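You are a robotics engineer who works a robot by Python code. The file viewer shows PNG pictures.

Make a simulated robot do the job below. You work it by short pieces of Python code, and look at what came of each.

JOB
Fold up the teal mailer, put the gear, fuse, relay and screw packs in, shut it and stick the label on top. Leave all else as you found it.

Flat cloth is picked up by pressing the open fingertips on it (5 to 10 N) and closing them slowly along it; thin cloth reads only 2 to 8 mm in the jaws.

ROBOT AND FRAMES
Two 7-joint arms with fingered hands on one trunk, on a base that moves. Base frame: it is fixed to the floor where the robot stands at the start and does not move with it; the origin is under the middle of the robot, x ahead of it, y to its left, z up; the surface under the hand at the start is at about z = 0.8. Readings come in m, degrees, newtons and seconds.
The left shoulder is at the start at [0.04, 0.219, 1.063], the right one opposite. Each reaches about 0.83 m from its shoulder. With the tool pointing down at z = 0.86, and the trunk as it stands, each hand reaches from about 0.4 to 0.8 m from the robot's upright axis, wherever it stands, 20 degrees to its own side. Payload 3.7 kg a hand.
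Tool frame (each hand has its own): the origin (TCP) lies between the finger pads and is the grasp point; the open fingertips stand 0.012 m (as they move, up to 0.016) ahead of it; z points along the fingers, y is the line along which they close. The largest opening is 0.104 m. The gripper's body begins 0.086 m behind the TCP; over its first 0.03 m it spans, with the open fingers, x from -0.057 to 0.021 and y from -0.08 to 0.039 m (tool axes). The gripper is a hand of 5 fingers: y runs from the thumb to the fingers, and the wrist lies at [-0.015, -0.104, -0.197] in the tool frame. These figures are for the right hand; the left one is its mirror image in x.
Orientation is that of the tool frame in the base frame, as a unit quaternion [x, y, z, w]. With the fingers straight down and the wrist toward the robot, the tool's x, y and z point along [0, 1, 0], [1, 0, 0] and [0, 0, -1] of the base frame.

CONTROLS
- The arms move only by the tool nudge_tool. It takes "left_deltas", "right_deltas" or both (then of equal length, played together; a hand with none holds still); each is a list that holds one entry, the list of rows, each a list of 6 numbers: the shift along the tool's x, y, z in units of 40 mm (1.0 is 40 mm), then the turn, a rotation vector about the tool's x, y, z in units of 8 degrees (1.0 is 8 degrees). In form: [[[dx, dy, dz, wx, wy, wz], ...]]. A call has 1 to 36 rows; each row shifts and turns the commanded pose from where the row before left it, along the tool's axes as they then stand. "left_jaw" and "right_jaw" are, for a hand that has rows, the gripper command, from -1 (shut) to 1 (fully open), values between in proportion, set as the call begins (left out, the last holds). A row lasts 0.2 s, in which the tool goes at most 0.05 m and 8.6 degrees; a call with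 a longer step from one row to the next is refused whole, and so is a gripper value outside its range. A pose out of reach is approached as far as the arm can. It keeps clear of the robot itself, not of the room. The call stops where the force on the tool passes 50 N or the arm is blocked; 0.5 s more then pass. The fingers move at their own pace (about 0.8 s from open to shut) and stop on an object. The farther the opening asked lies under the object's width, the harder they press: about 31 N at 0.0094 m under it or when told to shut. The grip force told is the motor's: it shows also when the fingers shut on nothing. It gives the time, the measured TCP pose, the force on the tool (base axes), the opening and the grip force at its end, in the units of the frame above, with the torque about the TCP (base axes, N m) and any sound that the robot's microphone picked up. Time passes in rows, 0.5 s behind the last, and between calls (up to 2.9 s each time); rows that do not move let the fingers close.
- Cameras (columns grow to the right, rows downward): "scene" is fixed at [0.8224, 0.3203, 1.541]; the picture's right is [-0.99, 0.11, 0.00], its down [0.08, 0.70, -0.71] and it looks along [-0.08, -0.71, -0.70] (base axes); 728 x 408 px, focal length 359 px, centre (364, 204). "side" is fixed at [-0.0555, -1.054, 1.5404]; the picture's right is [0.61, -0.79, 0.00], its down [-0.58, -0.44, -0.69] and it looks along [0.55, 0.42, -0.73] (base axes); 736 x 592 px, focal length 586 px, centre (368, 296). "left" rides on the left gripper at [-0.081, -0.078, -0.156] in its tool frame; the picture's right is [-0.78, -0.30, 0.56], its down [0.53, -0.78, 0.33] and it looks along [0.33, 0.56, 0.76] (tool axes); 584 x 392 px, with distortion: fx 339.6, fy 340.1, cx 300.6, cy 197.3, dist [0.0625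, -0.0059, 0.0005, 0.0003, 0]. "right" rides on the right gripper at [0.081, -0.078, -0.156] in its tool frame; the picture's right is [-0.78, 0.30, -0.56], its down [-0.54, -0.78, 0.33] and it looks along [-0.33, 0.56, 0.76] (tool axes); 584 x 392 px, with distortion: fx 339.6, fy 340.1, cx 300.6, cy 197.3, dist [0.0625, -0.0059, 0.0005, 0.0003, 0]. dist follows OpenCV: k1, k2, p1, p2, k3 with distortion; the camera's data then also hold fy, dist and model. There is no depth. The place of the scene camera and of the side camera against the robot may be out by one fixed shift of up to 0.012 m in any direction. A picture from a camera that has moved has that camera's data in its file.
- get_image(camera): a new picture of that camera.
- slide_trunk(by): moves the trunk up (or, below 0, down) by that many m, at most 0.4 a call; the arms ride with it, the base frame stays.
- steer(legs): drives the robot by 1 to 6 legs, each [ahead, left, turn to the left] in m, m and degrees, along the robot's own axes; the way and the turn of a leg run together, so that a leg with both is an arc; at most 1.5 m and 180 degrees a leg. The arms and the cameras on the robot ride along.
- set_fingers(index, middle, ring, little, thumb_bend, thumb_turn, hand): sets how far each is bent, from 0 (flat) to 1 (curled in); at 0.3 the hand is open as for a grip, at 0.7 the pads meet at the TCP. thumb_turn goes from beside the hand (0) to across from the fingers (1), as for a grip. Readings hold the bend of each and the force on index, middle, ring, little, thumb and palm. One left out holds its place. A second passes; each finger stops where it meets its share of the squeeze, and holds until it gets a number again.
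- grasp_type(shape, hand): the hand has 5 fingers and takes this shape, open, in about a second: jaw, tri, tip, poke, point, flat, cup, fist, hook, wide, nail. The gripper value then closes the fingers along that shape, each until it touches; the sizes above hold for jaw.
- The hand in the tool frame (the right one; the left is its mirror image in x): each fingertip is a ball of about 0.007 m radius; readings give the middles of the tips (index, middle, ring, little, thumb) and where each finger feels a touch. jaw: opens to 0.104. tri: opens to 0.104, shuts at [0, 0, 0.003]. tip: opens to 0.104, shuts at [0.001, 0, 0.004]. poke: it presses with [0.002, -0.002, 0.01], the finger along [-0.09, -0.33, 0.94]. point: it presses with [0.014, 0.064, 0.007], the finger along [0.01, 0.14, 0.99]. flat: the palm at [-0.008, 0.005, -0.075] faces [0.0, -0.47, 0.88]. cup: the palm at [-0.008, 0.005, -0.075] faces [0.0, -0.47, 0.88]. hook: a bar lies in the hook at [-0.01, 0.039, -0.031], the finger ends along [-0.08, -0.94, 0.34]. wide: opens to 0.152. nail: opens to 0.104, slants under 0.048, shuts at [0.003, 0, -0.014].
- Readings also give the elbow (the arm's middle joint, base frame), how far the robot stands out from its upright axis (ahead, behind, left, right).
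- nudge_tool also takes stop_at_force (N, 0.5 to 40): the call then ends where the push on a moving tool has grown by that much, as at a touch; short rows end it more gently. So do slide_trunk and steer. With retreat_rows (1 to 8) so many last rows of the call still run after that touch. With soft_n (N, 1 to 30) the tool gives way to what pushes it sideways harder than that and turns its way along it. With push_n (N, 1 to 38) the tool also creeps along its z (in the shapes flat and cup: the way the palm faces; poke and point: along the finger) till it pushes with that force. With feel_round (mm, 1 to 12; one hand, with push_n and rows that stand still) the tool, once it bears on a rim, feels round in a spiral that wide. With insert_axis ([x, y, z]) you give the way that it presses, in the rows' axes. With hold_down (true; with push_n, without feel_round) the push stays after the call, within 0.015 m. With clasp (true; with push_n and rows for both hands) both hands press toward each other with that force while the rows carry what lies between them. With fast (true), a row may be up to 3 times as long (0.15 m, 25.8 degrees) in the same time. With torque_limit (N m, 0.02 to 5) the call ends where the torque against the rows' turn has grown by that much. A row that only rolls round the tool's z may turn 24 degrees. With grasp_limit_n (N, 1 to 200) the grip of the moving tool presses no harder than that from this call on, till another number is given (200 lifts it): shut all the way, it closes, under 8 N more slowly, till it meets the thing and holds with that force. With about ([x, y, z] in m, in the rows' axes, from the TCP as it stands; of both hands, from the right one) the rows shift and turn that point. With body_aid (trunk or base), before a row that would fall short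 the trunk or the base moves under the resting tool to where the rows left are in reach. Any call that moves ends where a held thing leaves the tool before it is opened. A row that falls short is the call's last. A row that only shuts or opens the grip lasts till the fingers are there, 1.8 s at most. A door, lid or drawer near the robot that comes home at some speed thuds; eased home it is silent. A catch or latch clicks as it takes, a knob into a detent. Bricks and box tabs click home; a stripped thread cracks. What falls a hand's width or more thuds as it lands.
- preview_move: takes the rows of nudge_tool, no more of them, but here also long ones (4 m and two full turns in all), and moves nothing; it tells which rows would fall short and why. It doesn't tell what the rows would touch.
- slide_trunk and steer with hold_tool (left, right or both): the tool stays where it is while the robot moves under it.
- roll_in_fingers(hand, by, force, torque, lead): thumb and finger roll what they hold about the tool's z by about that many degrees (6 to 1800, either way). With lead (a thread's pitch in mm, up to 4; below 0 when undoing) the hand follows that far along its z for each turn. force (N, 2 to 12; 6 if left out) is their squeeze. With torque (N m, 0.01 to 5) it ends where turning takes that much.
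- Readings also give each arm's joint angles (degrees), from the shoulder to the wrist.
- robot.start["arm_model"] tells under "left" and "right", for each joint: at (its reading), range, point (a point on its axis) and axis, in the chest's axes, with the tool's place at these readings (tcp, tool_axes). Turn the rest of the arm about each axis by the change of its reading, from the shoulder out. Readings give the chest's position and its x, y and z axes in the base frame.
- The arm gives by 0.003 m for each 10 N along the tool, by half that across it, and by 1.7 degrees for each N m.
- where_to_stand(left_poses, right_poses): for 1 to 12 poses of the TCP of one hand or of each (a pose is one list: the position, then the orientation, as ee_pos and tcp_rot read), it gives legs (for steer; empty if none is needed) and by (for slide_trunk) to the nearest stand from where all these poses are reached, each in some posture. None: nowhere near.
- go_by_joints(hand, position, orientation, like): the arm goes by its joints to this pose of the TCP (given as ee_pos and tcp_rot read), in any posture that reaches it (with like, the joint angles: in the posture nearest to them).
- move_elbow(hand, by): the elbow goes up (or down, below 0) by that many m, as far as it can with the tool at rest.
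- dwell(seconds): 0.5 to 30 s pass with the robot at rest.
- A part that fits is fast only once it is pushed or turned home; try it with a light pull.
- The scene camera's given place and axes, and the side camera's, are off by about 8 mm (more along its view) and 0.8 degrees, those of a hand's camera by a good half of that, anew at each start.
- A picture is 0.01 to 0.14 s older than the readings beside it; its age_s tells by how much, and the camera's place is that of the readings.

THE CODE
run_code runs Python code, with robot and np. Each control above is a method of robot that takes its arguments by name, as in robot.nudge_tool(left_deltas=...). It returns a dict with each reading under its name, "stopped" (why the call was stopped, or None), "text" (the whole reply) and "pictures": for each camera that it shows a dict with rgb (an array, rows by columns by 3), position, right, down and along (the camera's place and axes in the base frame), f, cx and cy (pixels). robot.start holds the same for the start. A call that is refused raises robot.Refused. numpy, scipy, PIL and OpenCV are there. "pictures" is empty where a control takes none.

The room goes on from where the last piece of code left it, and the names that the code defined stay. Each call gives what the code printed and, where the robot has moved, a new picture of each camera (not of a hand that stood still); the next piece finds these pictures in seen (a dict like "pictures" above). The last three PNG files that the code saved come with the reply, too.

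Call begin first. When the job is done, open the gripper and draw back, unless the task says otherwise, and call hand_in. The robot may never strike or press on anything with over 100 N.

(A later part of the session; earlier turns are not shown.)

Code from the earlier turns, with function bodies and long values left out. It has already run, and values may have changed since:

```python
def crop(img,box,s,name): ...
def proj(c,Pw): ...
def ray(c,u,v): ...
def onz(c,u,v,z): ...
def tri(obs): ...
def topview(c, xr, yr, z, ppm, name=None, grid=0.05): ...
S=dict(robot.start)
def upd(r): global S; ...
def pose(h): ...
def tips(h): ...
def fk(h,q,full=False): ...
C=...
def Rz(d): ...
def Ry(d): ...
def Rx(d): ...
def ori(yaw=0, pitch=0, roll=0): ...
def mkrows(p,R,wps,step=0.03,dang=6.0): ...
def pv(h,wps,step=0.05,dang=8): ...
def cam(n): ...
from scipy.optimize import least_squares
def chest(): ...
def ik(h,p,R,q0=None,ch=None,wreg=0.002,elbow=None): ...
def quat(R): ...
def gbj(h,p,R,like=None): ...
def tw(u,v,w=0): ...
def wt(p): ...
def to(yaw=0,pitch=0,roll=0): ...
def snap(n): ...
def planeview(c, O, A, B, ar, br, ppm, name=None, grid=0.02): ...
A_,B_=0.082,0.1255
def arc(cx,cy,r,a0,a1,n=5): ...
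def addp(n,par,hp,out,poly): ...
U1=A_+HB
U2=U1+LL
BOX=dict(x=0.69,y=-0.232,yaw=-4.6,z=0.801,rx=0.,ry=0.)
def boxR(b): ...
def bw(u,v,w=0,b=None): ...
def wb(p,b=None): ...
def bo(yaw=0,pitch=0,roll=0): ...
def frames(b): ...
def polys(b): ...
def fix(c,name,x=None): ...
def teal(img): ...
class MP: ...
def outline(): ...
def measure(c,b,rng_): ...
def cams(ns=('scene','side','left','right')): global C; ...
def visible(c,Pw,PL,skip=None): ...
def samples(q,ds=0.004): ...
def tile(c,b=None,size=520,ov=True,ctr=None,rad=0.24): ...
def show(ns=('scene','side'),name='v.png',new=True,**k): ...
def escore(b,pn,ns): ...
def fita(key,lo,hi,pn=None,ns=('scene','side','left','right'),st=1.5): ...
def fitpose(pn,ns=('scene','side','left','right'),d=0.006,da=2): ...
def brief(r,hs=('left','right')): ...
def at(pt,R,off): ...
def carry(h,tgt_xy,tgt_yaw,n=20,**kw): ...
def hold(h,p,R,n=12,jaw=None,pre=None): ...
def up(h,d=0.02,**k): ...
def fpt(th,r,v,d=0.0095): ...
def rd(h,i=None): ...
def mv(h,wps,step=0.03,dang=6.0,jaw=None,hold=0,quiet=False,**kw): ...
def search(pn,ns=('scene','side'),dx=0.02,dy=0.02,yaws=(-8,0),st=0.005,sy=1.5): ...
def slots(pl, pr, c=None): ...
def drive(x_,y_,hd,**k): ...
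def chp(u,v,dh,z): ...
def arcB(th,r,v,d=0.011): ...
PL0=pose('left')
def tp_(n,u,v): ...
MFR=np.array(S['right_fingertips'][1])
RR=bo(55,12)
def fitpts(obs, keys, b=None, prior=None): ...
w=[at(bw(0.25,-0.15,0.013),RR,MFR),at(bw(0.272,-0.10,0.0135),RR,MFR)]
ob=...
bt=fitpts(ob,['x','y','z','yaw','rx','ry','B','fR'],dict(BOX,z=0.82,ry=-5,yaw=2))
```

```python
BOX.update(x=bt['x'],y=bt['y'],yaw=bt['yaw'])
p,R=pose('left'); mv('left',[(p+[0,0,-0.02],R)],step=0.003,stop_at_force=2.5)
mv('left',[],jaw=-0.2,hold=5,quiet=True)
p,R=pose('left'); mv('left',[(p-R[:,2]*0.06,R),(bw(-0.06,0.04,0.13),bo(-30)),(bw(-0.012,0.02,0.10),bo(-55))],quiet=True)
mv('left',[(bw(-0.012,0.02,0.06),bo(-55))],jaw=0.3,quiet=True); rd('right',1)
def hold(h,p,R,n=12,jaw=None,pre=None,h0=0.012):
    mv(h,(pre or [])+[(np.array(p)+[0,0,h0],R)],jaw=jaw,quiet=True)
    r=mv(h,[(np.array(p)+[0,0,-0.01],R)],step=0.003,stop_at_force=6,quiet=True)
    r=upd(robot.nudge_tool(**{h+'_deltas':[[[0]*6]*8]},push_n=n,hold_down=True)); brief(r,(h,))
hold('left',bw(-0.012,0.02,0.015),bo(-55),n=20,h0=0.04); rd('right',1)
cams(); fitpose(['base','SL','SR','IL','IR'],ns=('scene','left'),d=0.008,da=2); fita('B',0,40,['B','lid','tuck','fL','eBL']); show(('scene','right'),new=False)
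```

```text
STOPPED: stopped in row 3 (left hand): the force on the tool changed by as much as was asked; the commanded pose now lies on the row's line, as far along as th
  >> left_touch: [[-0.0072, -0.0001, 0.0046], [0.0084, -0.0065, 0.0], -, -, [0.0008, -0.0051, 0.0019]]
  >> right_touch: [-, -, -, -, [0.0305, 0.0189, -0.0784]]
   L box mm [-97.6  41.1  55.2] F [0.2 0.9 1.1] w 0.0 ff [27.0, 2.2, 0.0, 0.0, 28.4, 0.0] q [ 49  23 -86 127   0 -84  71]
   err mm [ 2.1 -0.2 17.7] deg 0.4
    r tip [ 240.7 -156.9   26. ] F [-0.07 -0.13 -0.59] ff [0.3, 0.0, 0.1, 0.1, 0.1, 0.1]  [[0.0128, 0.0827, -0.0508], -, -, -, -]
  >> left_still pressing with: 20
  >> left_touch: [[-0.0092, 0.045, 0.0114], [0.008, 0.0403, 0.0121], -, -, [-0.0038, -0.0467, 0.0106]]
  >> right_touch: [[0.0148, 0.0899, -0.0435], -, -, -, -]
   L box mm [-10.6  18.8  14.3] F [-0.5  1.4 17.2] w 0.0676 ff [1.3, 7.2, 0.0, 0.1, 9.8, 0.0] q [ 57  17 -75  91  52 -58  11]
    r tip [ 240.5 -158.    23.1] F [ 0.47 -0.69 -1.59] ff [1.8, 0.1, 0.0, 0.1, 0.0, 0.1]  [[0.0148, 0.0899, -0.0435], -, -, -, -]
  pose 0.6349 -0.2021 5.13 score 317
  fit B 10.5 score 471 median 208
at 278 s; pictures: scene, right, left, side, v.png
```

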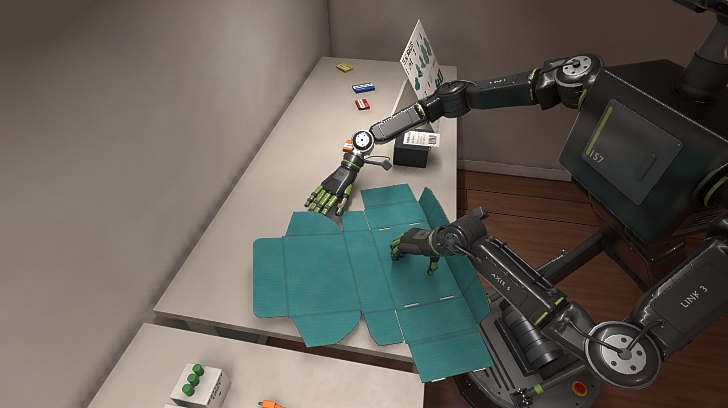

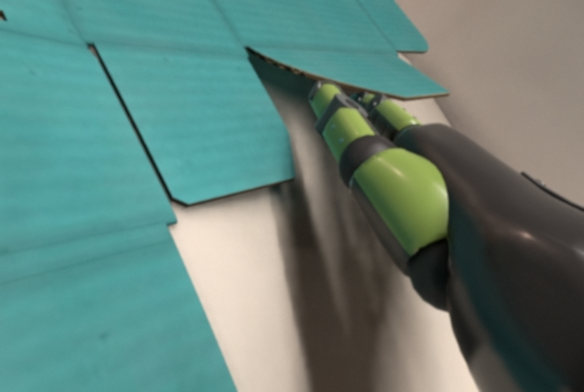

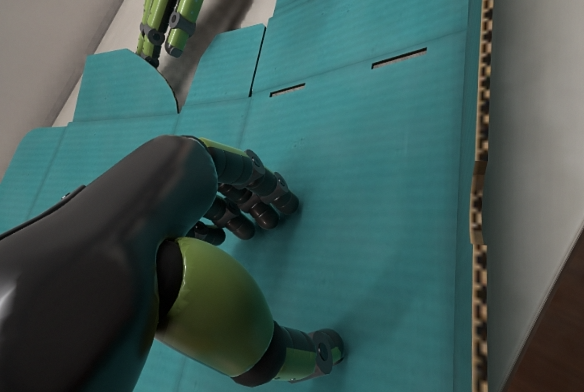

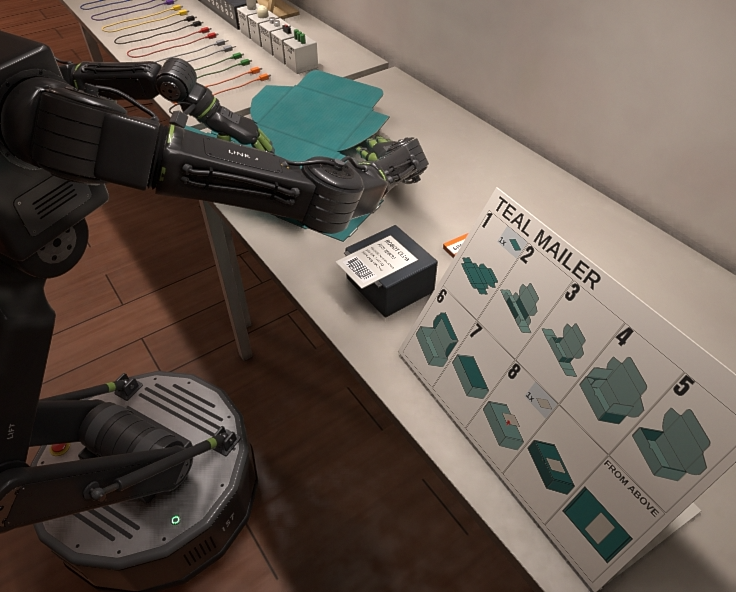

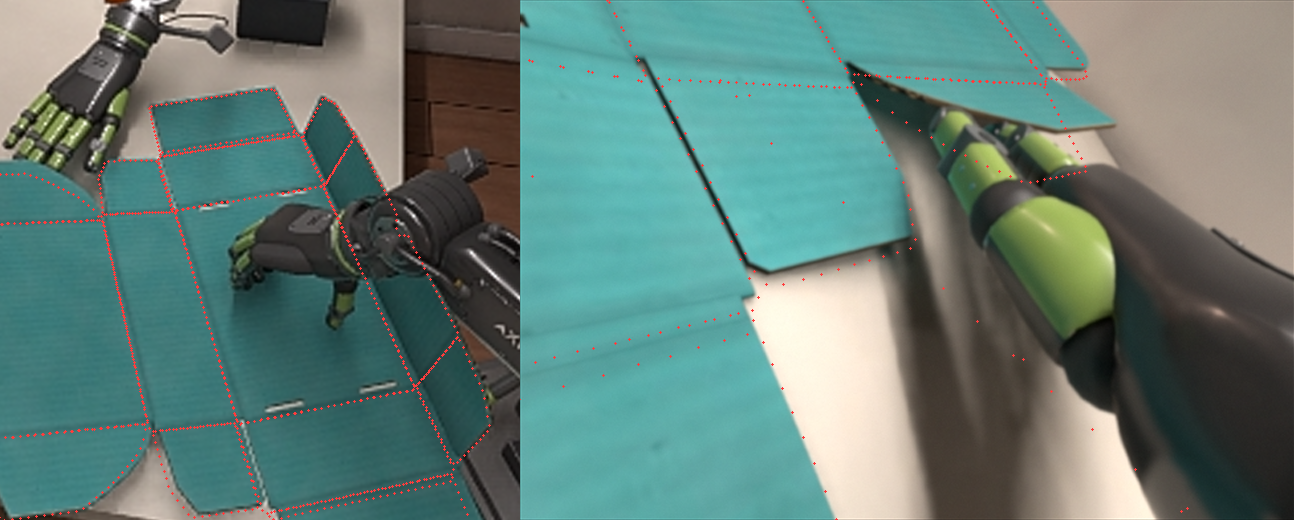

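```python
tp=bw(-0.45,0.0,0); r=drive(tp[0],tp[1],BOX['yaw']+18,hold_tool='both'); 
r=upd(robot.slide_trunk(by=-0.06,hold_tool='both')); brief(r); print(S['left_elbow'],S['right_elbow'],S['chest position'])
def rot_u(d): return Rz(BOX['yaw'])@Ry(-d)@Rz(-BOX['yaw'])
IFR=np.array(S['right_fingertips'][0]); print(np.round(wb(tips('right'))*1000))
for th,r_,v,yw,pt,ro in[(17,0.185,-0.125,62,22,10),(28,0.18,-0.10,72,27,22),(45,0.18,-0.10,80,27,38),(65,0.18,-0.10,85,27,55),(85,0.18,-0.10,90,27,70)]:
    R=rot_u(ro)@bo(yw,pt); p,R=at(arcB(th,r_,v),R,MFR); q,e,a,el=ik('right',p,R); 
    print(th,np.round(q),'%.3f'%e,np.round(wb(el),2),'wrist',np.round(wb(p+R@[-0.015,-0.104,-0.197]),3),'cam',np.round(wb(p+R@[0.081,-0.078,-0.156]),3),'thumb',np.round(wb(p+R@np.array(S['right_fingertips'][4])),3))
```

```text
robot [0.1891, -0.2401, 23.7] None
  >> left_still pressing with: 20
  >> left_touch: [[-0.009, 0.0403, 0.0122], [0.0082, 0.0408, 0.0121], -, -, [-0.0038, -0.0449, 0.0118]]
  >> right_touch: [[0.0159, 0.0978, -0.0296], -, -, -, -]
   L box mm [-8.  12.5 14.2] F [-0.6 -0.7 18.8] w 0.0637 ff [3.0, 1.5, 0.1, 0.0, 14.4, 0.0] q [ 62  10 -74  93  62 -64   2]
   R box mm [ 159.1 -226.3  -24.6] F [ 0.4 -0.2 -1.2] w 0.0 ff [1.1, 0.0, 0.0, 0.0, 0.1, 0.0] q [ 46  79 -71  91 120 -16 -44]
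[0.3792, 0.1228, 0.9621] [0.4914, -0.6826, 1.0564] [0.1903, -0.2415, 1.1042]
[[ 212. -160.   25.]
 [ 236. -168.   26.]
 [ 243. -192.   22.]
 [ 241. -224.   32.]
 [ 162. -170.   38.]]
17 [ 39.  62. -49.  65. 139. -41. -92.] 0.000 [-0.15 -0.42  0.19] wrist [ 0.13  -0.358  0.108] cam [ 0.069 -0.278  0.069] thumb [ 0.191 -0.15   0.04 ]
28 [  39.   56.  -42.   58.  143.  -51. -112.] 0.000 [-0.13 -0.39  0.17] wrist [ 0.149 -0.356  0.104] cam [ 0.086 -0.286  0.052] thumb [ 0.184 -0.138  0.054]
45 [  38.   60.  -38.   64.  143.  -53. -125.] 0.000 [-0.14 -0.41  0.18] wrist [ 0.145 -0.364  0.143] cam [ 0.091 -0.307  0.07 ] thumb [ 0.169 -0.146  0.086]
65 [  25.   66.  -24.   79.  144.  -48. -137.] 0.000 [-0.18 -0.44  0.19] wrist [ 0.106 -0.367  0.179] cam [ 0.073 -0.317  0.09 ] thumb [ 0.134 -0.151  0.116]
85 [ 60.  87. -77.  95.   4.  38.   2.] 0.000 [-0.21 -0.48  0.29] wrist [ 0.051 -0.368  0.204] cam [ 0.042 -0.326  0.106] thumb [ 0.089 -0.156  0.133]
at 285 s; pictures: scene, right, left, side
```

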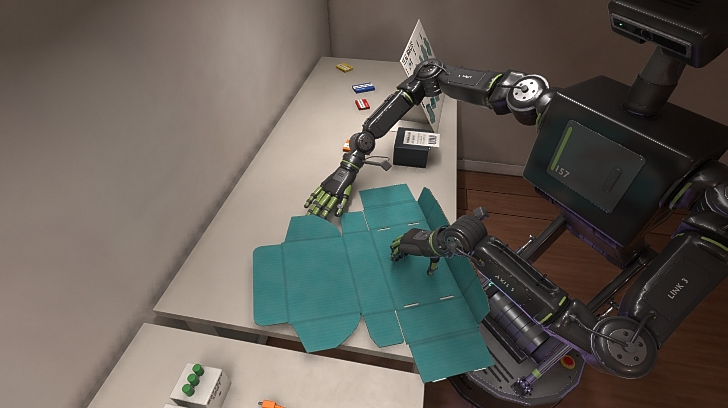

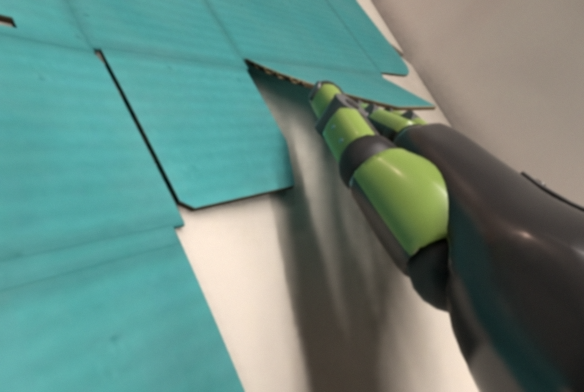

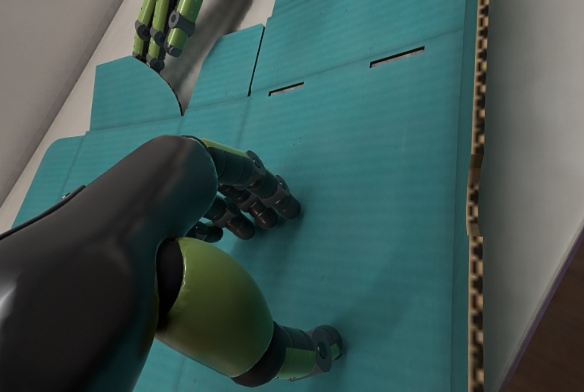

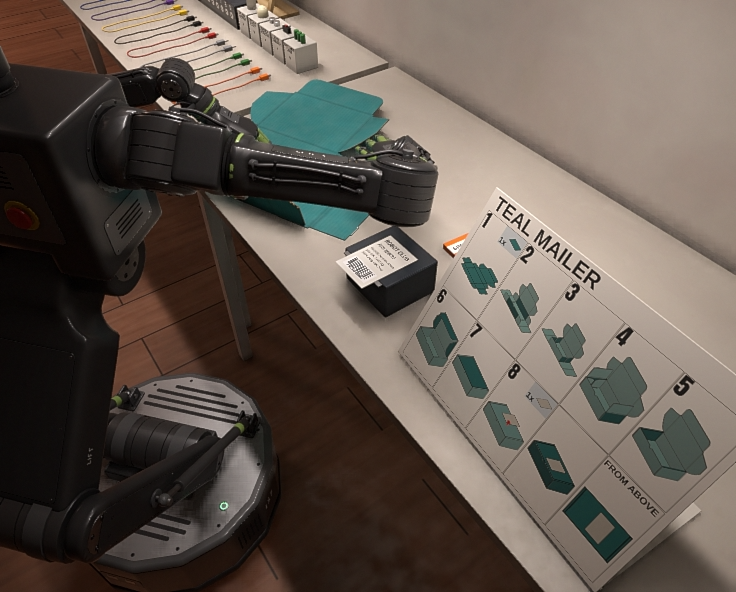

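```python
CARD=[np.array([0.4336,-0.7486,0.807]),np.array([0.580,-0.7937,1.061]),np.array([0.580-0.128,-0.7937-0.405,1.061])]
def segd(p,a,b):
    t=np.clip((p-a)@(b-a)/((b-a)@(b-a)),0,1); return np.linalg.norm(p-a-t*(b-a))
def cardd():
    e=np.array(S['right_elbow']); return round(min(segd(e,CARD[0],CARD[1]),segd(e,CARD[1],CARD[2])),3)
mv('right',[at(bw(0.258,-0.135,0.028),bo(55,19),MFR)],step=0.005,hold=2,quiet=True); rd('right',1)
for th,r_,v,yw,pt,ro in[(17,0.185,-0.11,62,22,10),(28,0.18,-0.09,72,26,22),(45,0.18,-0.09,80,27,38)]:
    R=rot_u(ro)@bo(yw,pt); mv('right',[at(arcB(th,r_,v),R,MFR)],step=0.006,dang=2.5,hold=3,quiet=True); rd('right',1); print(cardd(),S['right_joint angles'])
cams(); fita('B',20,70,['B','lid','tuck','fL','eBL'],st=2); fita('fR',-10,60,st=2); show(('scene','right'),new=False)
```

```text
r tip [ 257.8 -133.1   26.5] F [-0.12 -2.23 -1.84] ff [1.0, 0.0, 0.0, 0.1, 1.9, 0.1]  [[0.0165, 0.0911, -0.0438], -, -, -, [0.0469, 0.0626, -0.0468]]
    r tip [ 263.7 -109.7   44.8] F [ 0.9  -2.92 -2.11] ff [3.1, 0.0, 0.1, 0.0, 0.1, 0.0]  [[0.0139, 0.0901, -0.0414], -, -, -, -]
0.15 [39.5, 61.8, -50.1, 67.6, 138.2, -37.8, -89.7]
    r tip [246.5 -88.1  75.2] F [ 2.19 -2.41 -2.05] ff [2.9, 0.0, 0.0, 0.0, 0.0, 0.0]  [[0.0148, 0.0881, -0.044], -, -, -, -]
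0.172 [38.9, 56.6, -41.9, 61.4, 140.7, -48.2, -108.9]
    r tip [216.  -88.  120.5] F [ 1.29 -0.45 -1.78] ff [1.9, 0.1, 0.0, 0.0, 0.1, 0.0]  [[0.0142, 0.0896, -0.0426], -, -, -, -]
0.156 [38.3, 59.6, -37.3, 66.0, 141.5, -51.8, -123.6]
  fit B 51.33 score 370 median 147
  fit fR 25.33 score 58 median 33
at 295 s; pictures: scene, right, side, v.png
```

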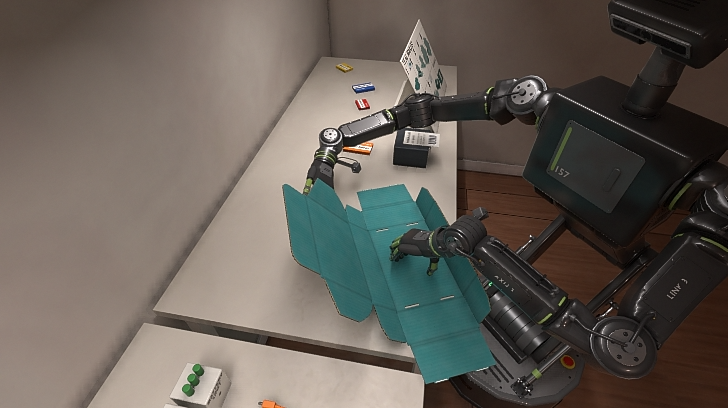

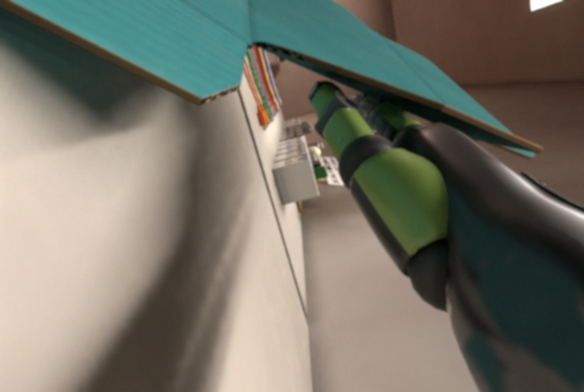

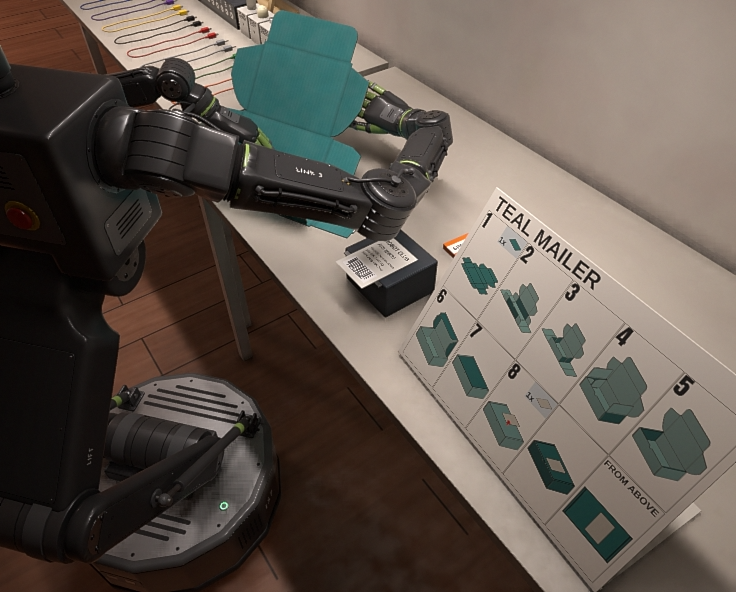

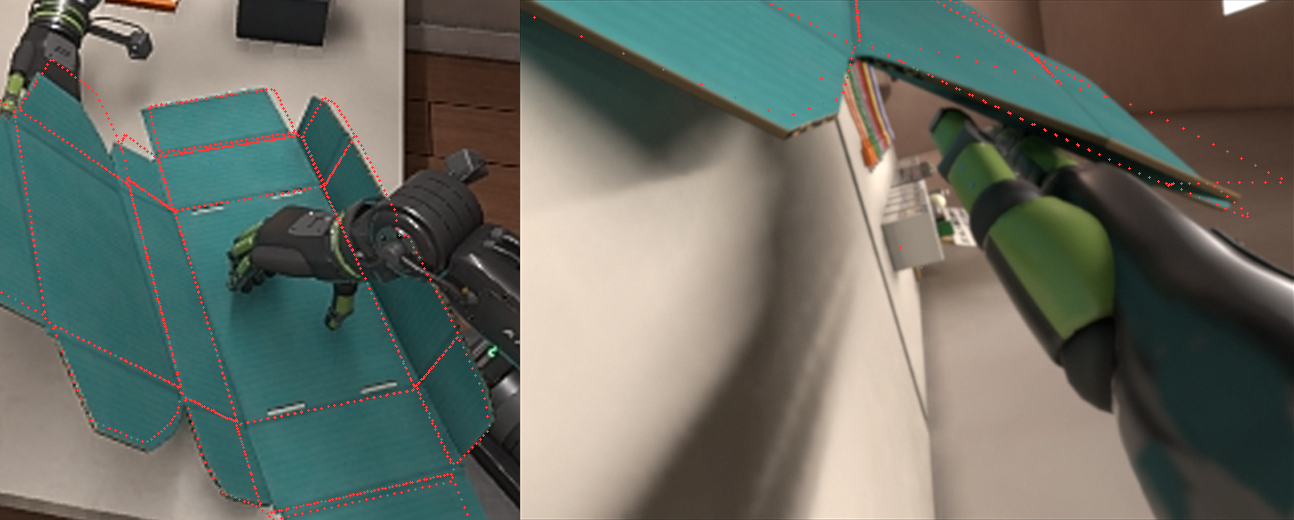

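```python
for th,r_,v,yw,pt,ro in[(62,0.18,-0.085,86,28,52),(83,0.18,-0.085,90,30,65)]:
    R=rot_u(ro)@bo(yw,pt); mv('right',[at(arcB(th,r_,v),R,MFR)],step=0.006,dang=2.5,hold=3,quiet=True); rd('right',1); print(cardd(),S['right_joint angles'])
cams(); fitpose(['base','SL','SR','IL','IR'],ns=('scene','left'),d=0.006,da=1.4); fita('B',70,100,['B','eBL','eBR'],st=2); fita('lid',-10,20,['lid','tuck','fL'],st=2); fita('fR',-10,40,st=2); show(new=False)
```

```text
r tip [177.  -83.6 154.8] F [ 1.34 -0.82 -1.71] ff [1.5, 0.0, 0.0, 0.0, 0.0, 0.1]  [[0.0132, 0.0888, -0.0434], -, -, -, -]
0.135 [32.3, 64.3, -30.1, 76.6, 142.4, -49.8, -133.9]
    r tip [115.3 -82.8 179. ] F [ 1.15 -0.24 -0.02] ff [0.5, 0.0, 0.0, 0.0, 1.0, 0.0]  [[0.0154, 0.0888, -0.0411], -, -, -, [0.0494, 0.0631, -0.0489]]
0.118 [11.7, 65.7, -6.3, 91.6, 137.2, -48.9, -139.1]
  pose 0.6359 -0.2011 6.70 score 313
  fit B 79.33 score 363 median 268
  fit lid 14.67 score 458 median 211
  fit fR 22 score 120 median 68
at 301 s; pictures: scene, right, side, v.png
```

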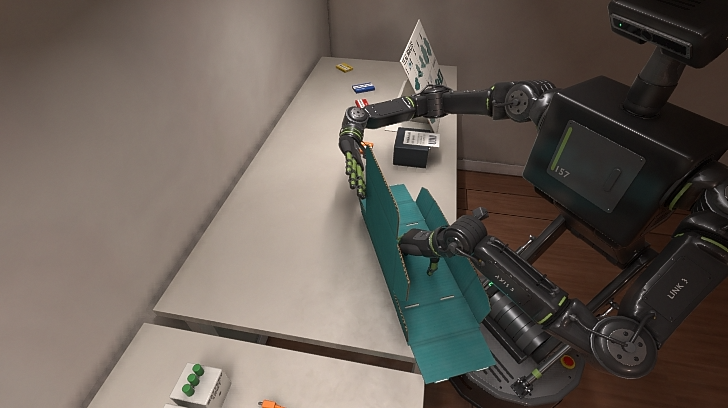

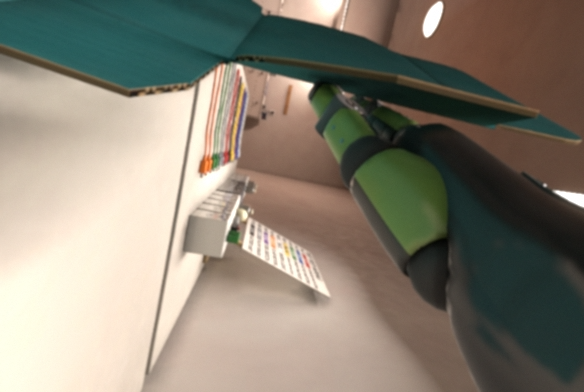

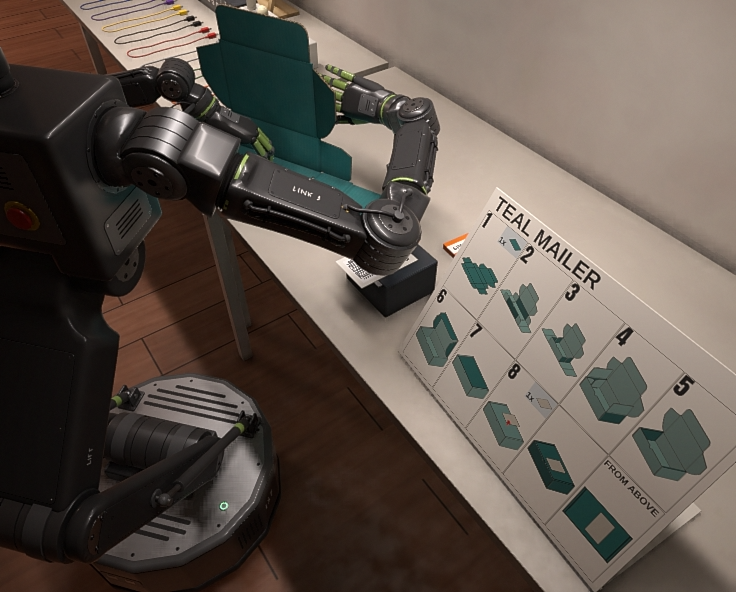

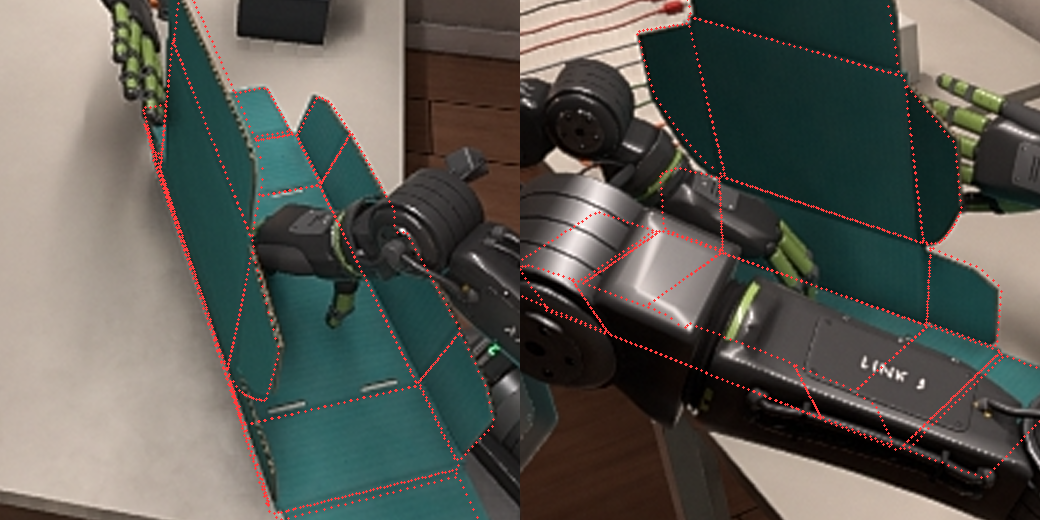

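```python
for th,r_,v,yw,pt,ro in[(62,0.18,-0.085,86,28,52),(42,0.18,-0.10,80,27,38)]:
    R=rot_u(ro)@bo(yw,pt); mv('right',[at(arcB(th,r_,v),R,MFR)],step=0.01,dang=3,hold=1,quiet=True)
rd('right',1)
mv('right',[at(arcB(42,0.18,-0.23),rot_u(25)@bo(70,15),MFR)],step=0.015,dang=3,hold=1,quiet=True); print(cardd())
cams(); fita('B',35,80,['B','eBL','eBR'],st=2); fita('lid',-10,20,['lid','tuck','fL'],st=2); fita('fR',-10,40,st=2); fita('eBR',-10,40,st=2); show(new=False)
```

```text
r tip [ 223.9 -102.2  113.9] F [ 1.15 -0.28 -0.02] ff [0.0, 0.1, 0.0, 0.0, 0.1, 0.1] 
0.125
  fit B 51.67 score 188 median 110
  fit lid -4 score 319 median 113
  fit fR 17.33 score 92 median 50
  fit eBR -2 score 97 median 38
at 308 s; pictures: scene, right, side, v.png
```

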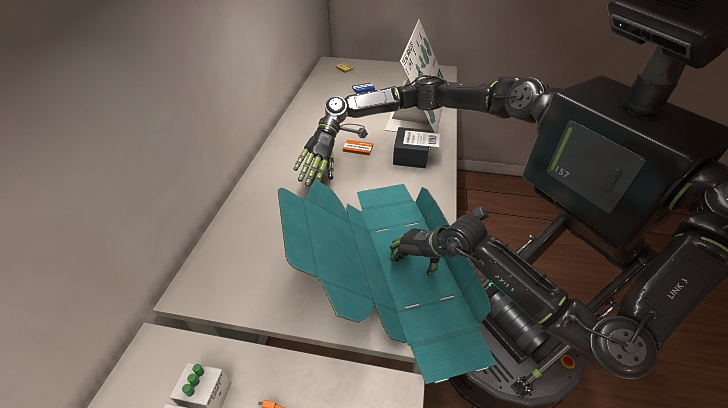

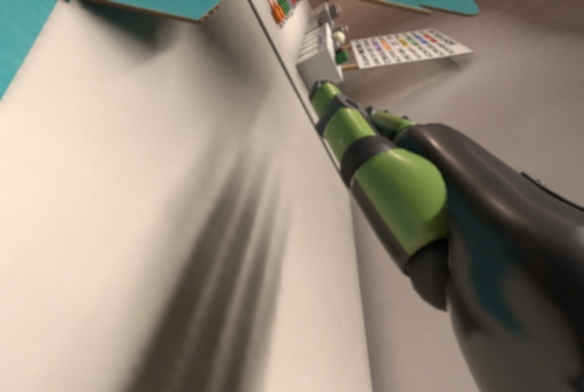

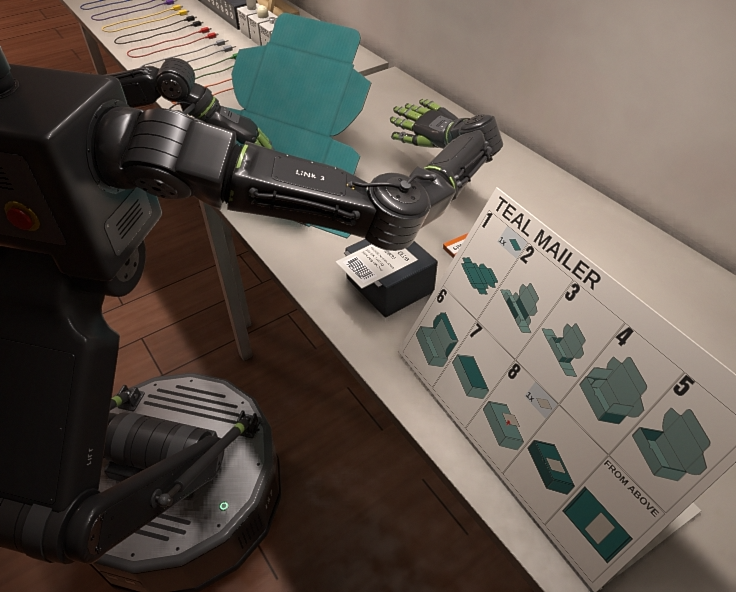

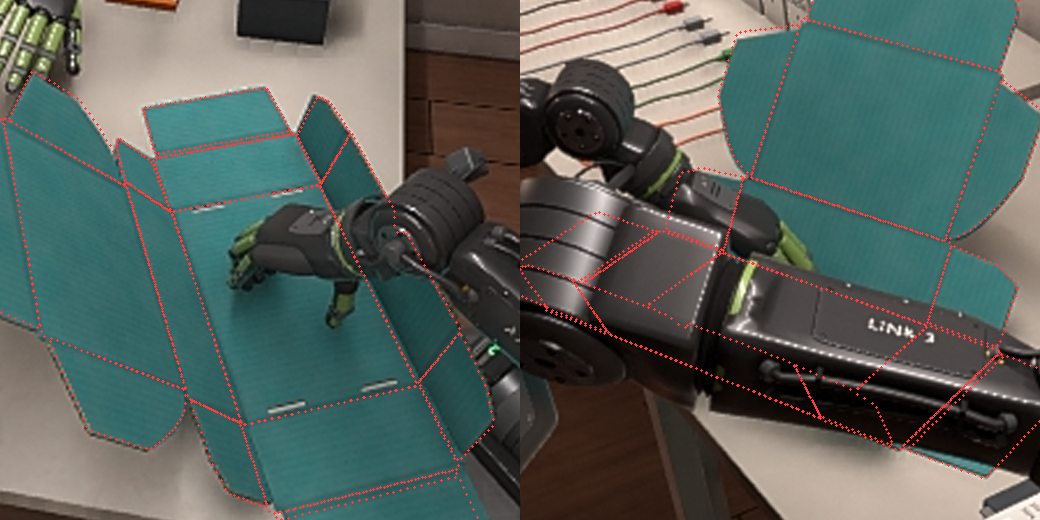

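```python
def settle(h,p,R,**k):
    return mv(h,[(p,R)],quiet=True,**k)
def unhold(h,d=0.03):
    p,R=pose(h); rows=mkrows(p,R,[(p+[0,0,d+0.008],R)],0.01); upd(robot.nudge_tool(**{h+'_deltas':[rows]}))
unhold('left',0.05)
mv('left',[(bw(-0.03,0.05,0.16),bo(-45)),(bw(-0.03,0.22,0.20),bo(-40))],quiet=True)
tp=bw(-0.45,0.06,0); drive(tp[0],tp[1],S['robot x, y, heading'][2],hold_tool='both'); print(cardd())
mv('right',[at(bw(0.16,-0.24,0.16),bo(50,10),MFR),(bw(0.0,-0.245,0.12),bo(50))],quiet=True); print(cardd())
tp=bw(-0.46,0.02,0); drive(tp[0],tp[1],BOX['yaw']-8,hold_tool='both'); print(cardd()); brief(S)
upd(robot.grasp_type(shape='jaw',hand='right')); upd(robot.grasp_type(shape='flat',hand='left'))
MFL=MFR*[-1,1,1]
for q0 in ([50,60,-50,70,130,-50,-100],[50,60,-50,70,-50,50,80]):
  for th,r_,v,yw,pt,ro in[(42,0.18,0.23,-70,15,25),(44,0.18,0.09,-80,27,38),(62,0.18,0.08,-88,30,58),(85,0.18,0.08,-90,32,82),(110,0.18,0.08,-90,32,105),(135,0.18,0.08,-90,32,125)]:
    R=rot_u(ro)@bo(yw,pt); p,R=at(arcB(th,r_,v),R,MFL); q0,e,a,el=ik('left',p,R,q0); 
    print(th,np.round(q0),'%.3f %.0f'%(e,a),np.round(wb(el),2),'wrist',np.round(wb(p+R@[0.015,-0.104,-0.197]),3),'cam',np.round(wb(p+R@[-0.081,-0.078,-0.156]),3))
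```

```text
robot [0.1805, -0.1955, 23.8] None
0.17
0.308
robot [0.1775, -0.2301, -1.7] None
0.292
   L box mm [-27.7 217.  198.4] F [ 1.2  0.6 19.8] w 0.0661 ff [0.0, 0.0, 0.0, 0.0, 0.0, 0.0] q [ 63  74 -38 127  88 -80  18]
   R box mm [  -1.4 -249.6  120.2] F [ 1.1 -0.3 -0. ] w 0.0 ff [0.0, 0.0, 0.1, 0.1, 0.0, 0.1] q [-48 135  32 102 144 -31 -43]
42 [  54.   57.  -51.   59.  129.  -55. -100.] 0.000 0 [-0.19  0.47  0.2 ] wrist [0.1   0.465 0.185] cam [0.043 0.399 0.122]
44 [  55.   39.  -46.   50.  132.  -56. -123.] 0.000 0 [-0.14  0.39  0.17] wrist [0.147 0.354 0.141] cam [0.093 0.297 0.068]
62 [  53.   42.  -41.   61.  131.  -57. -138.] 0.000 0 [-0.16  0.41  0.17] wrist [0.132 0.351 0.176] cam [0.101 0.304 0.084]
85 [  39.   49.  -29.   82.  133.  -50. -156.] 0.000 0 [-0.21  0.44  0.14] wrist [0.071 0.352 0.189] cam [0.078 0.308 0.091]
110 [  15.   39.   -1.  101.  121.  -54. -170.] 0.000 0 [-0.28  0.42  0.07] wrist [-0.008  0.352  0.167] cam [0.037 0.308 0.08 ]
135 [  18.   -7.   41.  114.   90. -104. -170.] 0.015 7 [-0.28  0.19  0.01] wrist [-0.072  0.352  0.117] cam [0.001 0.308 0.05 ]
42 [ 54.  57. -51.  59. -51.  55.  80.] 0.000 0 [-0.19  0.47  0.2 ] wrist [0.1   0.465 0.185] cam [0.043 0.399 0.122]
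44 [ 55.  39. -46.  50. -48.  56.  57.] 0.000 0 [-0.14  0.39  0.17] wrist [0.147 0.354 0.141] cam [0.093 0.297 0.068]
62 [ 53.  42. -41.  61. -49.  57.  42.] 0.000 0 [-0.16  0.41  0.17] wrist [0.132 0.351 0.176] cam [0.101 0.304 0.084]
85 [ 39.  49. -29.  83. -47.  50.  24.] 0.000 0 [-0.21  0.44  0.14] wrist [0.071 0.352 0.189] cam [0.078 0.308 0.091]
110 [ 16.  48. -10. 101. -46.  46.   2.] 0.000 0 [-0.28  0.46  0.1 ] wrist [-0.008  0.352  0.167] cam [0.037 0.308 0.08 ]
135 [ -2.  39.   4. 110. -46.  53. -23.] 0.000 0 [-0.35  0.43  0.05] wrist [-0.072  0.352  0.117] cam [0.001 0.308 0.05 ]
at 324 s; pictures: scene, right, left, side
```

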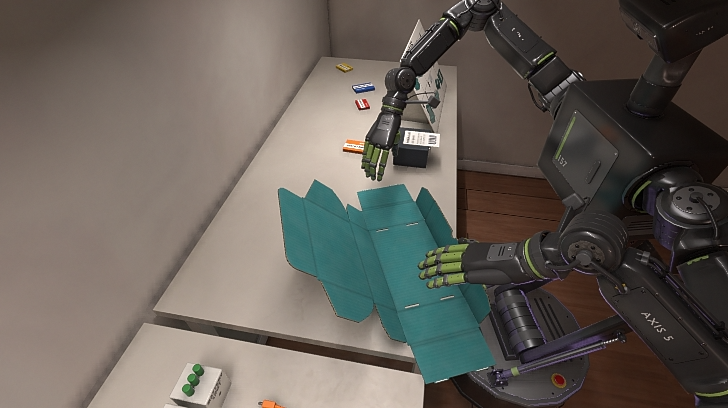

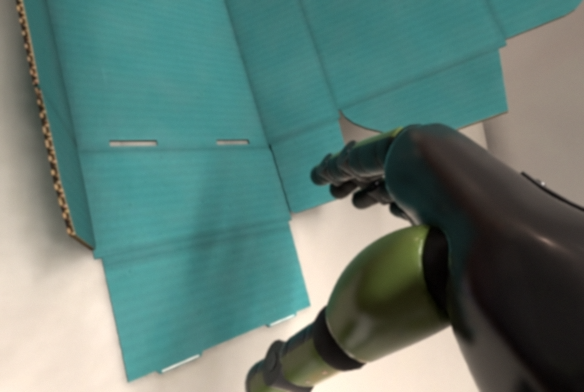

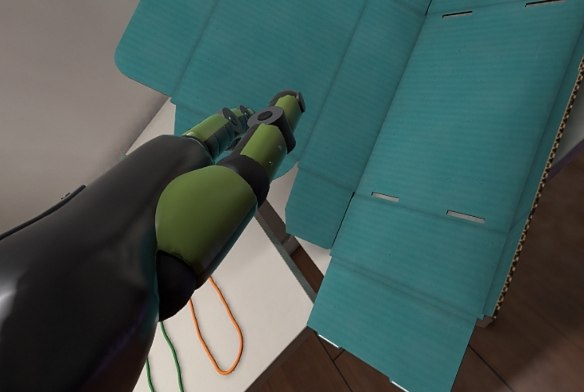

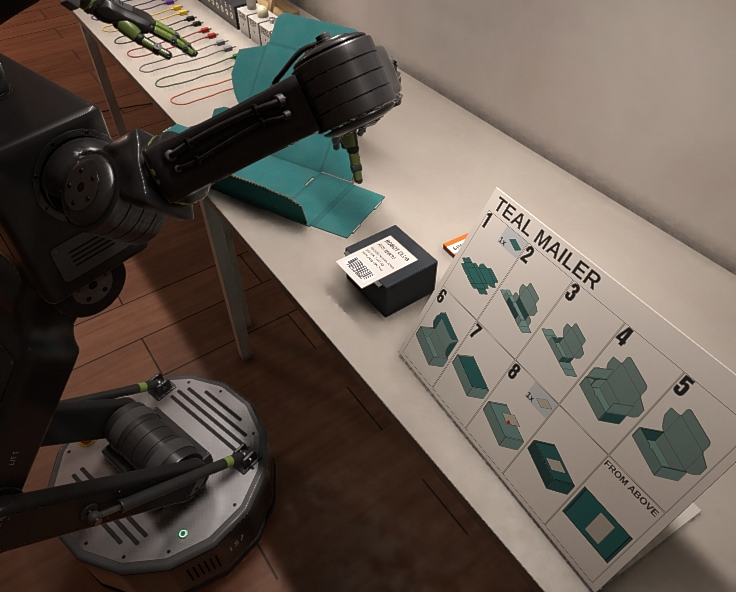

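```python
def upd(r):
    for h in('left','right'): S.pop(h+'_mean force',None)
    for k,v in r.items():
        if k!='pictures': S[k]=v
    return r
def rd(h,i=0):
    t=[l for l in S['text'].split('\n') if l.startswith(h+'_touch')]
    print('   ',h[0],'tip',np.round(wb(tips(h)[i])*1000,1),'F',np.round(np.array(S.get(h+'_mean force',S[h+'_wrist_force']))@Rz(BOX['yaw']),2),'ff',S[h+'_finger forces'],t[0][len(h)+7:] if t else '')
cams(); fitpose(['base','SL','SR','IR','F'],d=0.004,da=1)
Rh=bo(-50,10); ph=bw(-0.03,0.36,0.30)
mv('left',[(ph,Rh)],quiet=True); q=np.array(S['left_joint angles']); print(q)
gbj('left',ph,Rh,q+[0,0,0,0,-180,-2*q[5],180])
mv('right',[(bw(-0.015,-0.243,0.06),bo(50))],jaw=0.3,quiet=True)
hold('right',bw(-0.015,-0.243,0.015),bo(50),n=20); print(np.round(wb(tips('right'))*1000),cardd())
WP=[at(arcB(th,r_,v),rot_u(ro)@bo(yw,pt),MFL) for th,r_,v,yw,pt,ro in[(55,0.20,0.27,-65,10,15),(40,0.18,0.23,-70,15,25),(40,0.18,0.09,-80,27,38)]]
pv('left',WP)
```

```text
pose 0.6359 -0.2001 7.02 score 798
[ 62.3  96.  -30.8 104.6 122.9 -76.9 -24.9]
   L box mm [-29.9 361.2 299.3] F [0.1 0.9 0.2] w 0.0961 ff [0.0, 0.0, 0.0, 0.0, 0.0, 0.0] q [ 56  97 -26 104 -56  76 154]
  >> right_still pressing with: 20
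  >> right_touch: [[0.01, 0.0441, 0.0121], [-0.0077, 0.0388, 0.0115], -, -, [0.0042, -0.0478, 0.0112]]
   R box mm [ -13.7 -241.8   14. ] F [-1.2 -1.3 17.6] w 0.0705 ff [5.9, 4.1, 0.0, 0.1, 10.5, 0.1] q [-64 134  34 102 134 -18 -42]
[[   8. -207.   10.]
 [  21. -217.   10.]
 [  34. -227.   15.]
 [  47. -237.   27.]
 [ -42. -274.   10.]] 0.237
every row is in reach
left fingertips at the last pose, as now bent (base frame): [[0.833, -0.08, 0.894], [0.852, -0.085, 0.907], [0.867, -0.07, 0.921], [0.875, -0.04, 0.932], [0.799, -0.045, 0.873]]
at 342 s; pictures: scene, right, left, side
```

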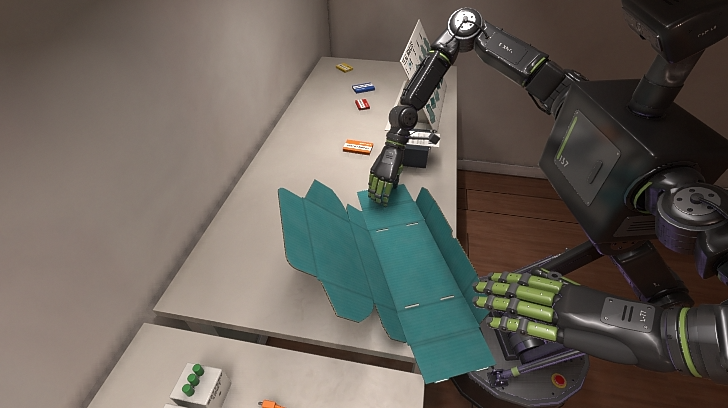

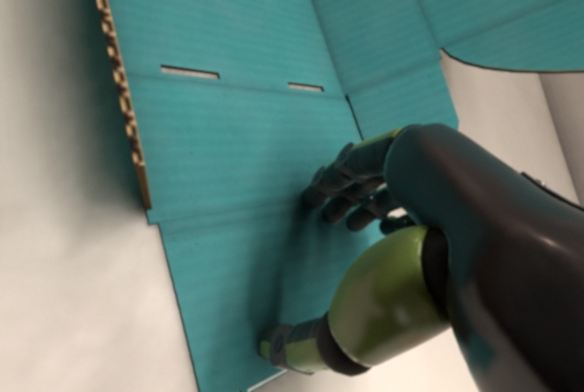

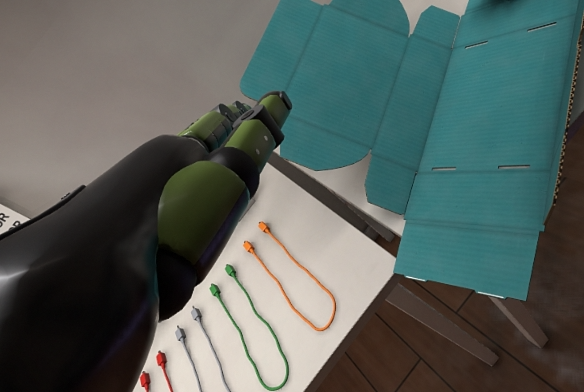

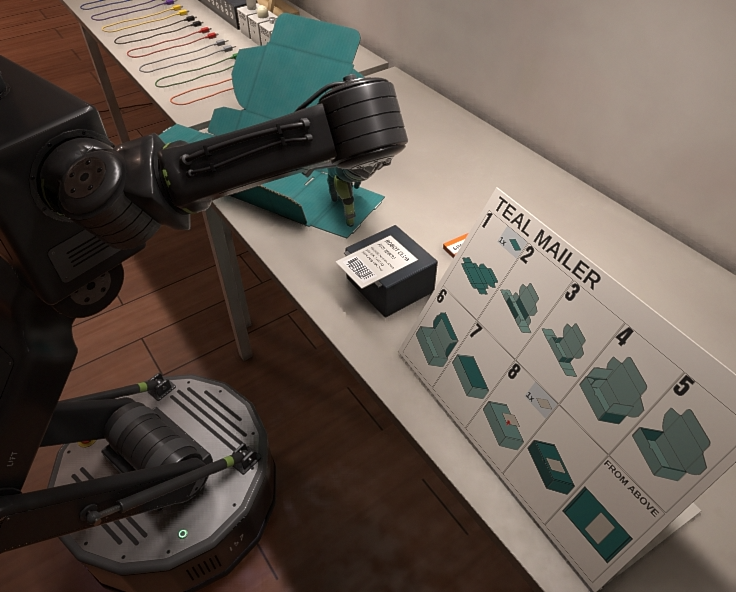

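```python
mv('left',WP[:2],quiet=True); mv('left',WP[2:],step=0.012,dang=3,hold=2,quiet=True); rd('left',1)
def backpose(th,ro,r_=0.175,v=0.075,pt=32): return at(arcB(th,r_,v),rot_u(ro)@bo(-90 if th>65 else -87,pt),MFL)
for th,ro in[(60,56),(80,78),(95,92),(112,106)]:
    mv('left',[backpose(th,ro)],step=0.008,dang=3,hold=3,quiet=True); rd('left',1)
print(S['left_joint angles'],np.round(wb(S['left_elbow']),2))
cams(); fitpose(['base','SL','SR','IL','F'],d=0.004,da=1); fita('B',90,125,['B','eBL','eBR'],st=2); fita('lid',-4,24,['lid','tuck'],st=2); show(('scene','right'),new=False)
```

```text
l tip [227.2  89.  105.9] F [-0.17  0.2  -0.2 ] ff [0.0, 0.1, 0.1, 0.0, 0.0, 0.0] 
    l tip [181.2  75.4 146.2] F [ 0.25  0.06 -0.42] ff [0.1, 0.0, 0.0, 0.0, 0.0, 0.5] 
    l tip [122.9  78.1 169.9] F [ 0.64  0.14 -0.27] ff [0.0, 0.2, 0.0, 0.0, 0.0, 0.6] 
    l tip [ 76.7  74.7 175.3] F [ 1.03  0.12 -0.11] ff [0.2, 0.2, 0.0, 0.0, 0.0, 0.6] 
    l tip [ 26.   73.9 165.5] F [ 1.18 -0.26  0.59] ff [1.0, 0.1, 0.0, 0.1, 0.0, 0.2]  [[-0.0123, 0.0698, -0.0602], -, -, -, -]
[13.2, 42.8, -4.6, 102.3, -53.4, 48.9, 5.4] [-0.28  0.44  0.08]
  pose 0.6349 -0.2041 7.67 score 356
  fit B 113.3 score 263 median 173
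  fit lid 3.333 score 300 median 73
at 359 s; pictures: scene, right, left, side, v.png
```

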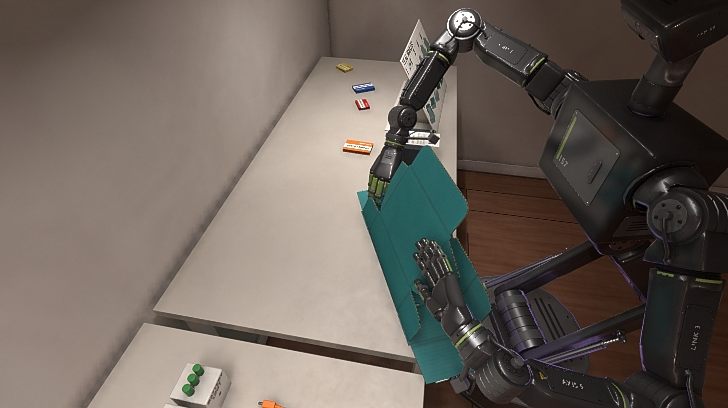

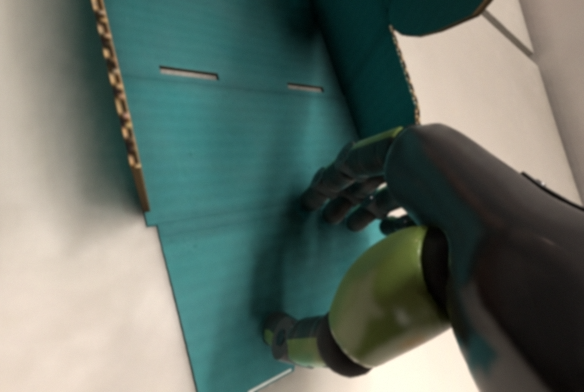

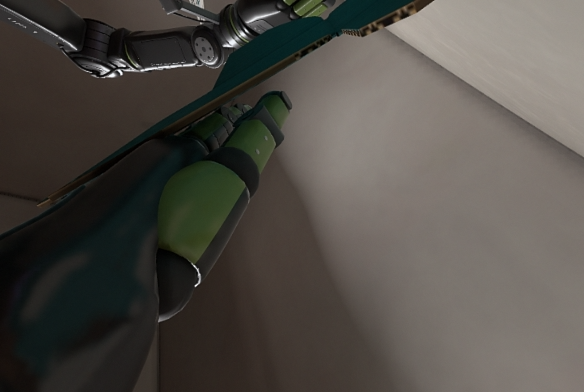

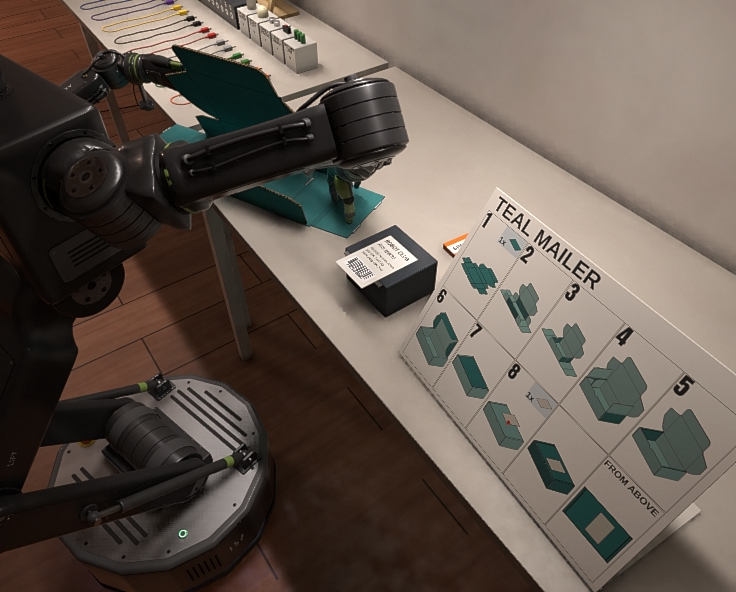

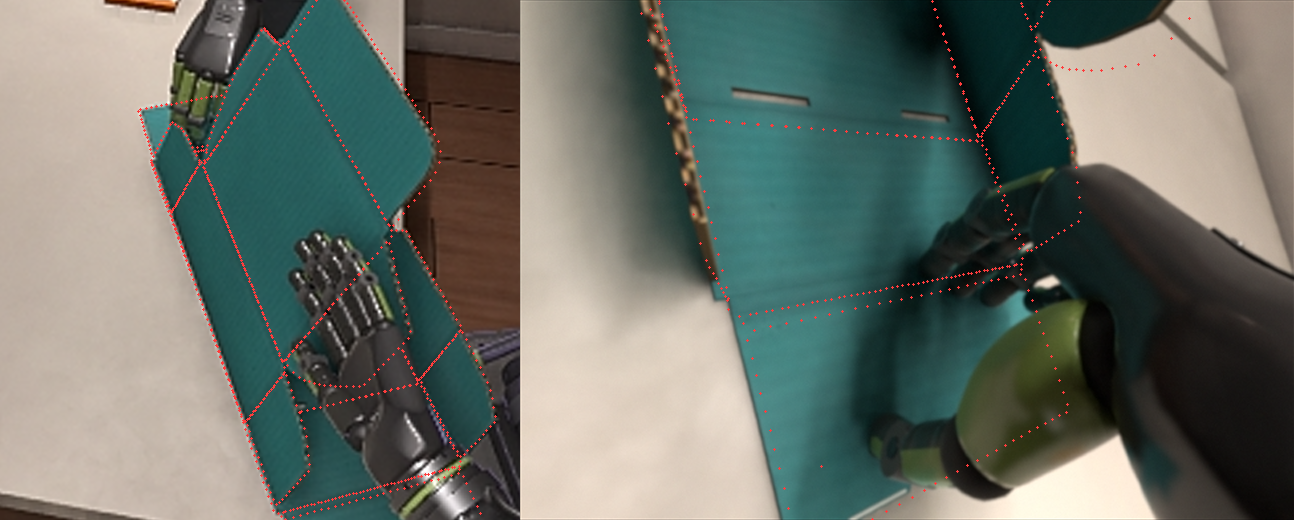

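```python
BOX.update(x=0.6359,y=-0.2001,yaw=7.02)
def backto(th):
    mv('left',[backpose(t,t-5) for t in np.arange(CURB+7,th,7)]+[backpose(th,th-5)],step=0.008,dang=3,hold=3,quiet=True); rd('left',1)
def backrel(th0,th1=66):
    mv('left',[backpose(t,t-5) for t in np.arange(th0-8,th1,-8)]+[backpose(th1,th1-5)],step=0.015,dang=5,hold=3,quiet=True)
CURB=112; backto(125); cams(); c_mid=dict(C); backrel(125,70); rd('left',1)
cams(); fitpose(['base','SL','SR','IL','IR','F','eFL','eFR'],d=0.004,da=1); BOX['lid']=0
fita('B',70,100,['B','eBL','eBR','lid','tuck'],st=1); fita('lid',-6,12,['lid','tuck'],st=1); fita('B',BOX['B']-4,BOX['B']+4,['B','eBL','eBR'],st=1);fita('lid',-6,12,['lid','tuck'],st=1);fita('fL',-5,30);fita('fR',-5,30); show(('scene','side','right'),new=False,size=440)
```

```text
l tip [ -9.3  75.  150.1] F [1.05 0.16 0.64] ff [1.4, 0.0, 0.0, 0.0, 0.1, 0.0]  [[-0.0132, 0.0709, -0.0625], -, -, -, -]
    l tip [151.6  75.9 160.2] F [ 0.03 -0.07 -0.04] ff [0.1, 0.1, 0.0, 0.1, 0.0, 0.1] 
  pose 0.6339 -0.2001 7.34 score 589
  fit B 88.33 score 620 median 345
  fit lid 0 score 358 median 133
  fit B 87.67 score 265 median 247
  fit lid 1 score 353 median 134
  fit fL 0 score 92 median 46
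  fit fR 12.5 score 127 median 92
at 365 s; pictures: scene, left, side, v.png
```

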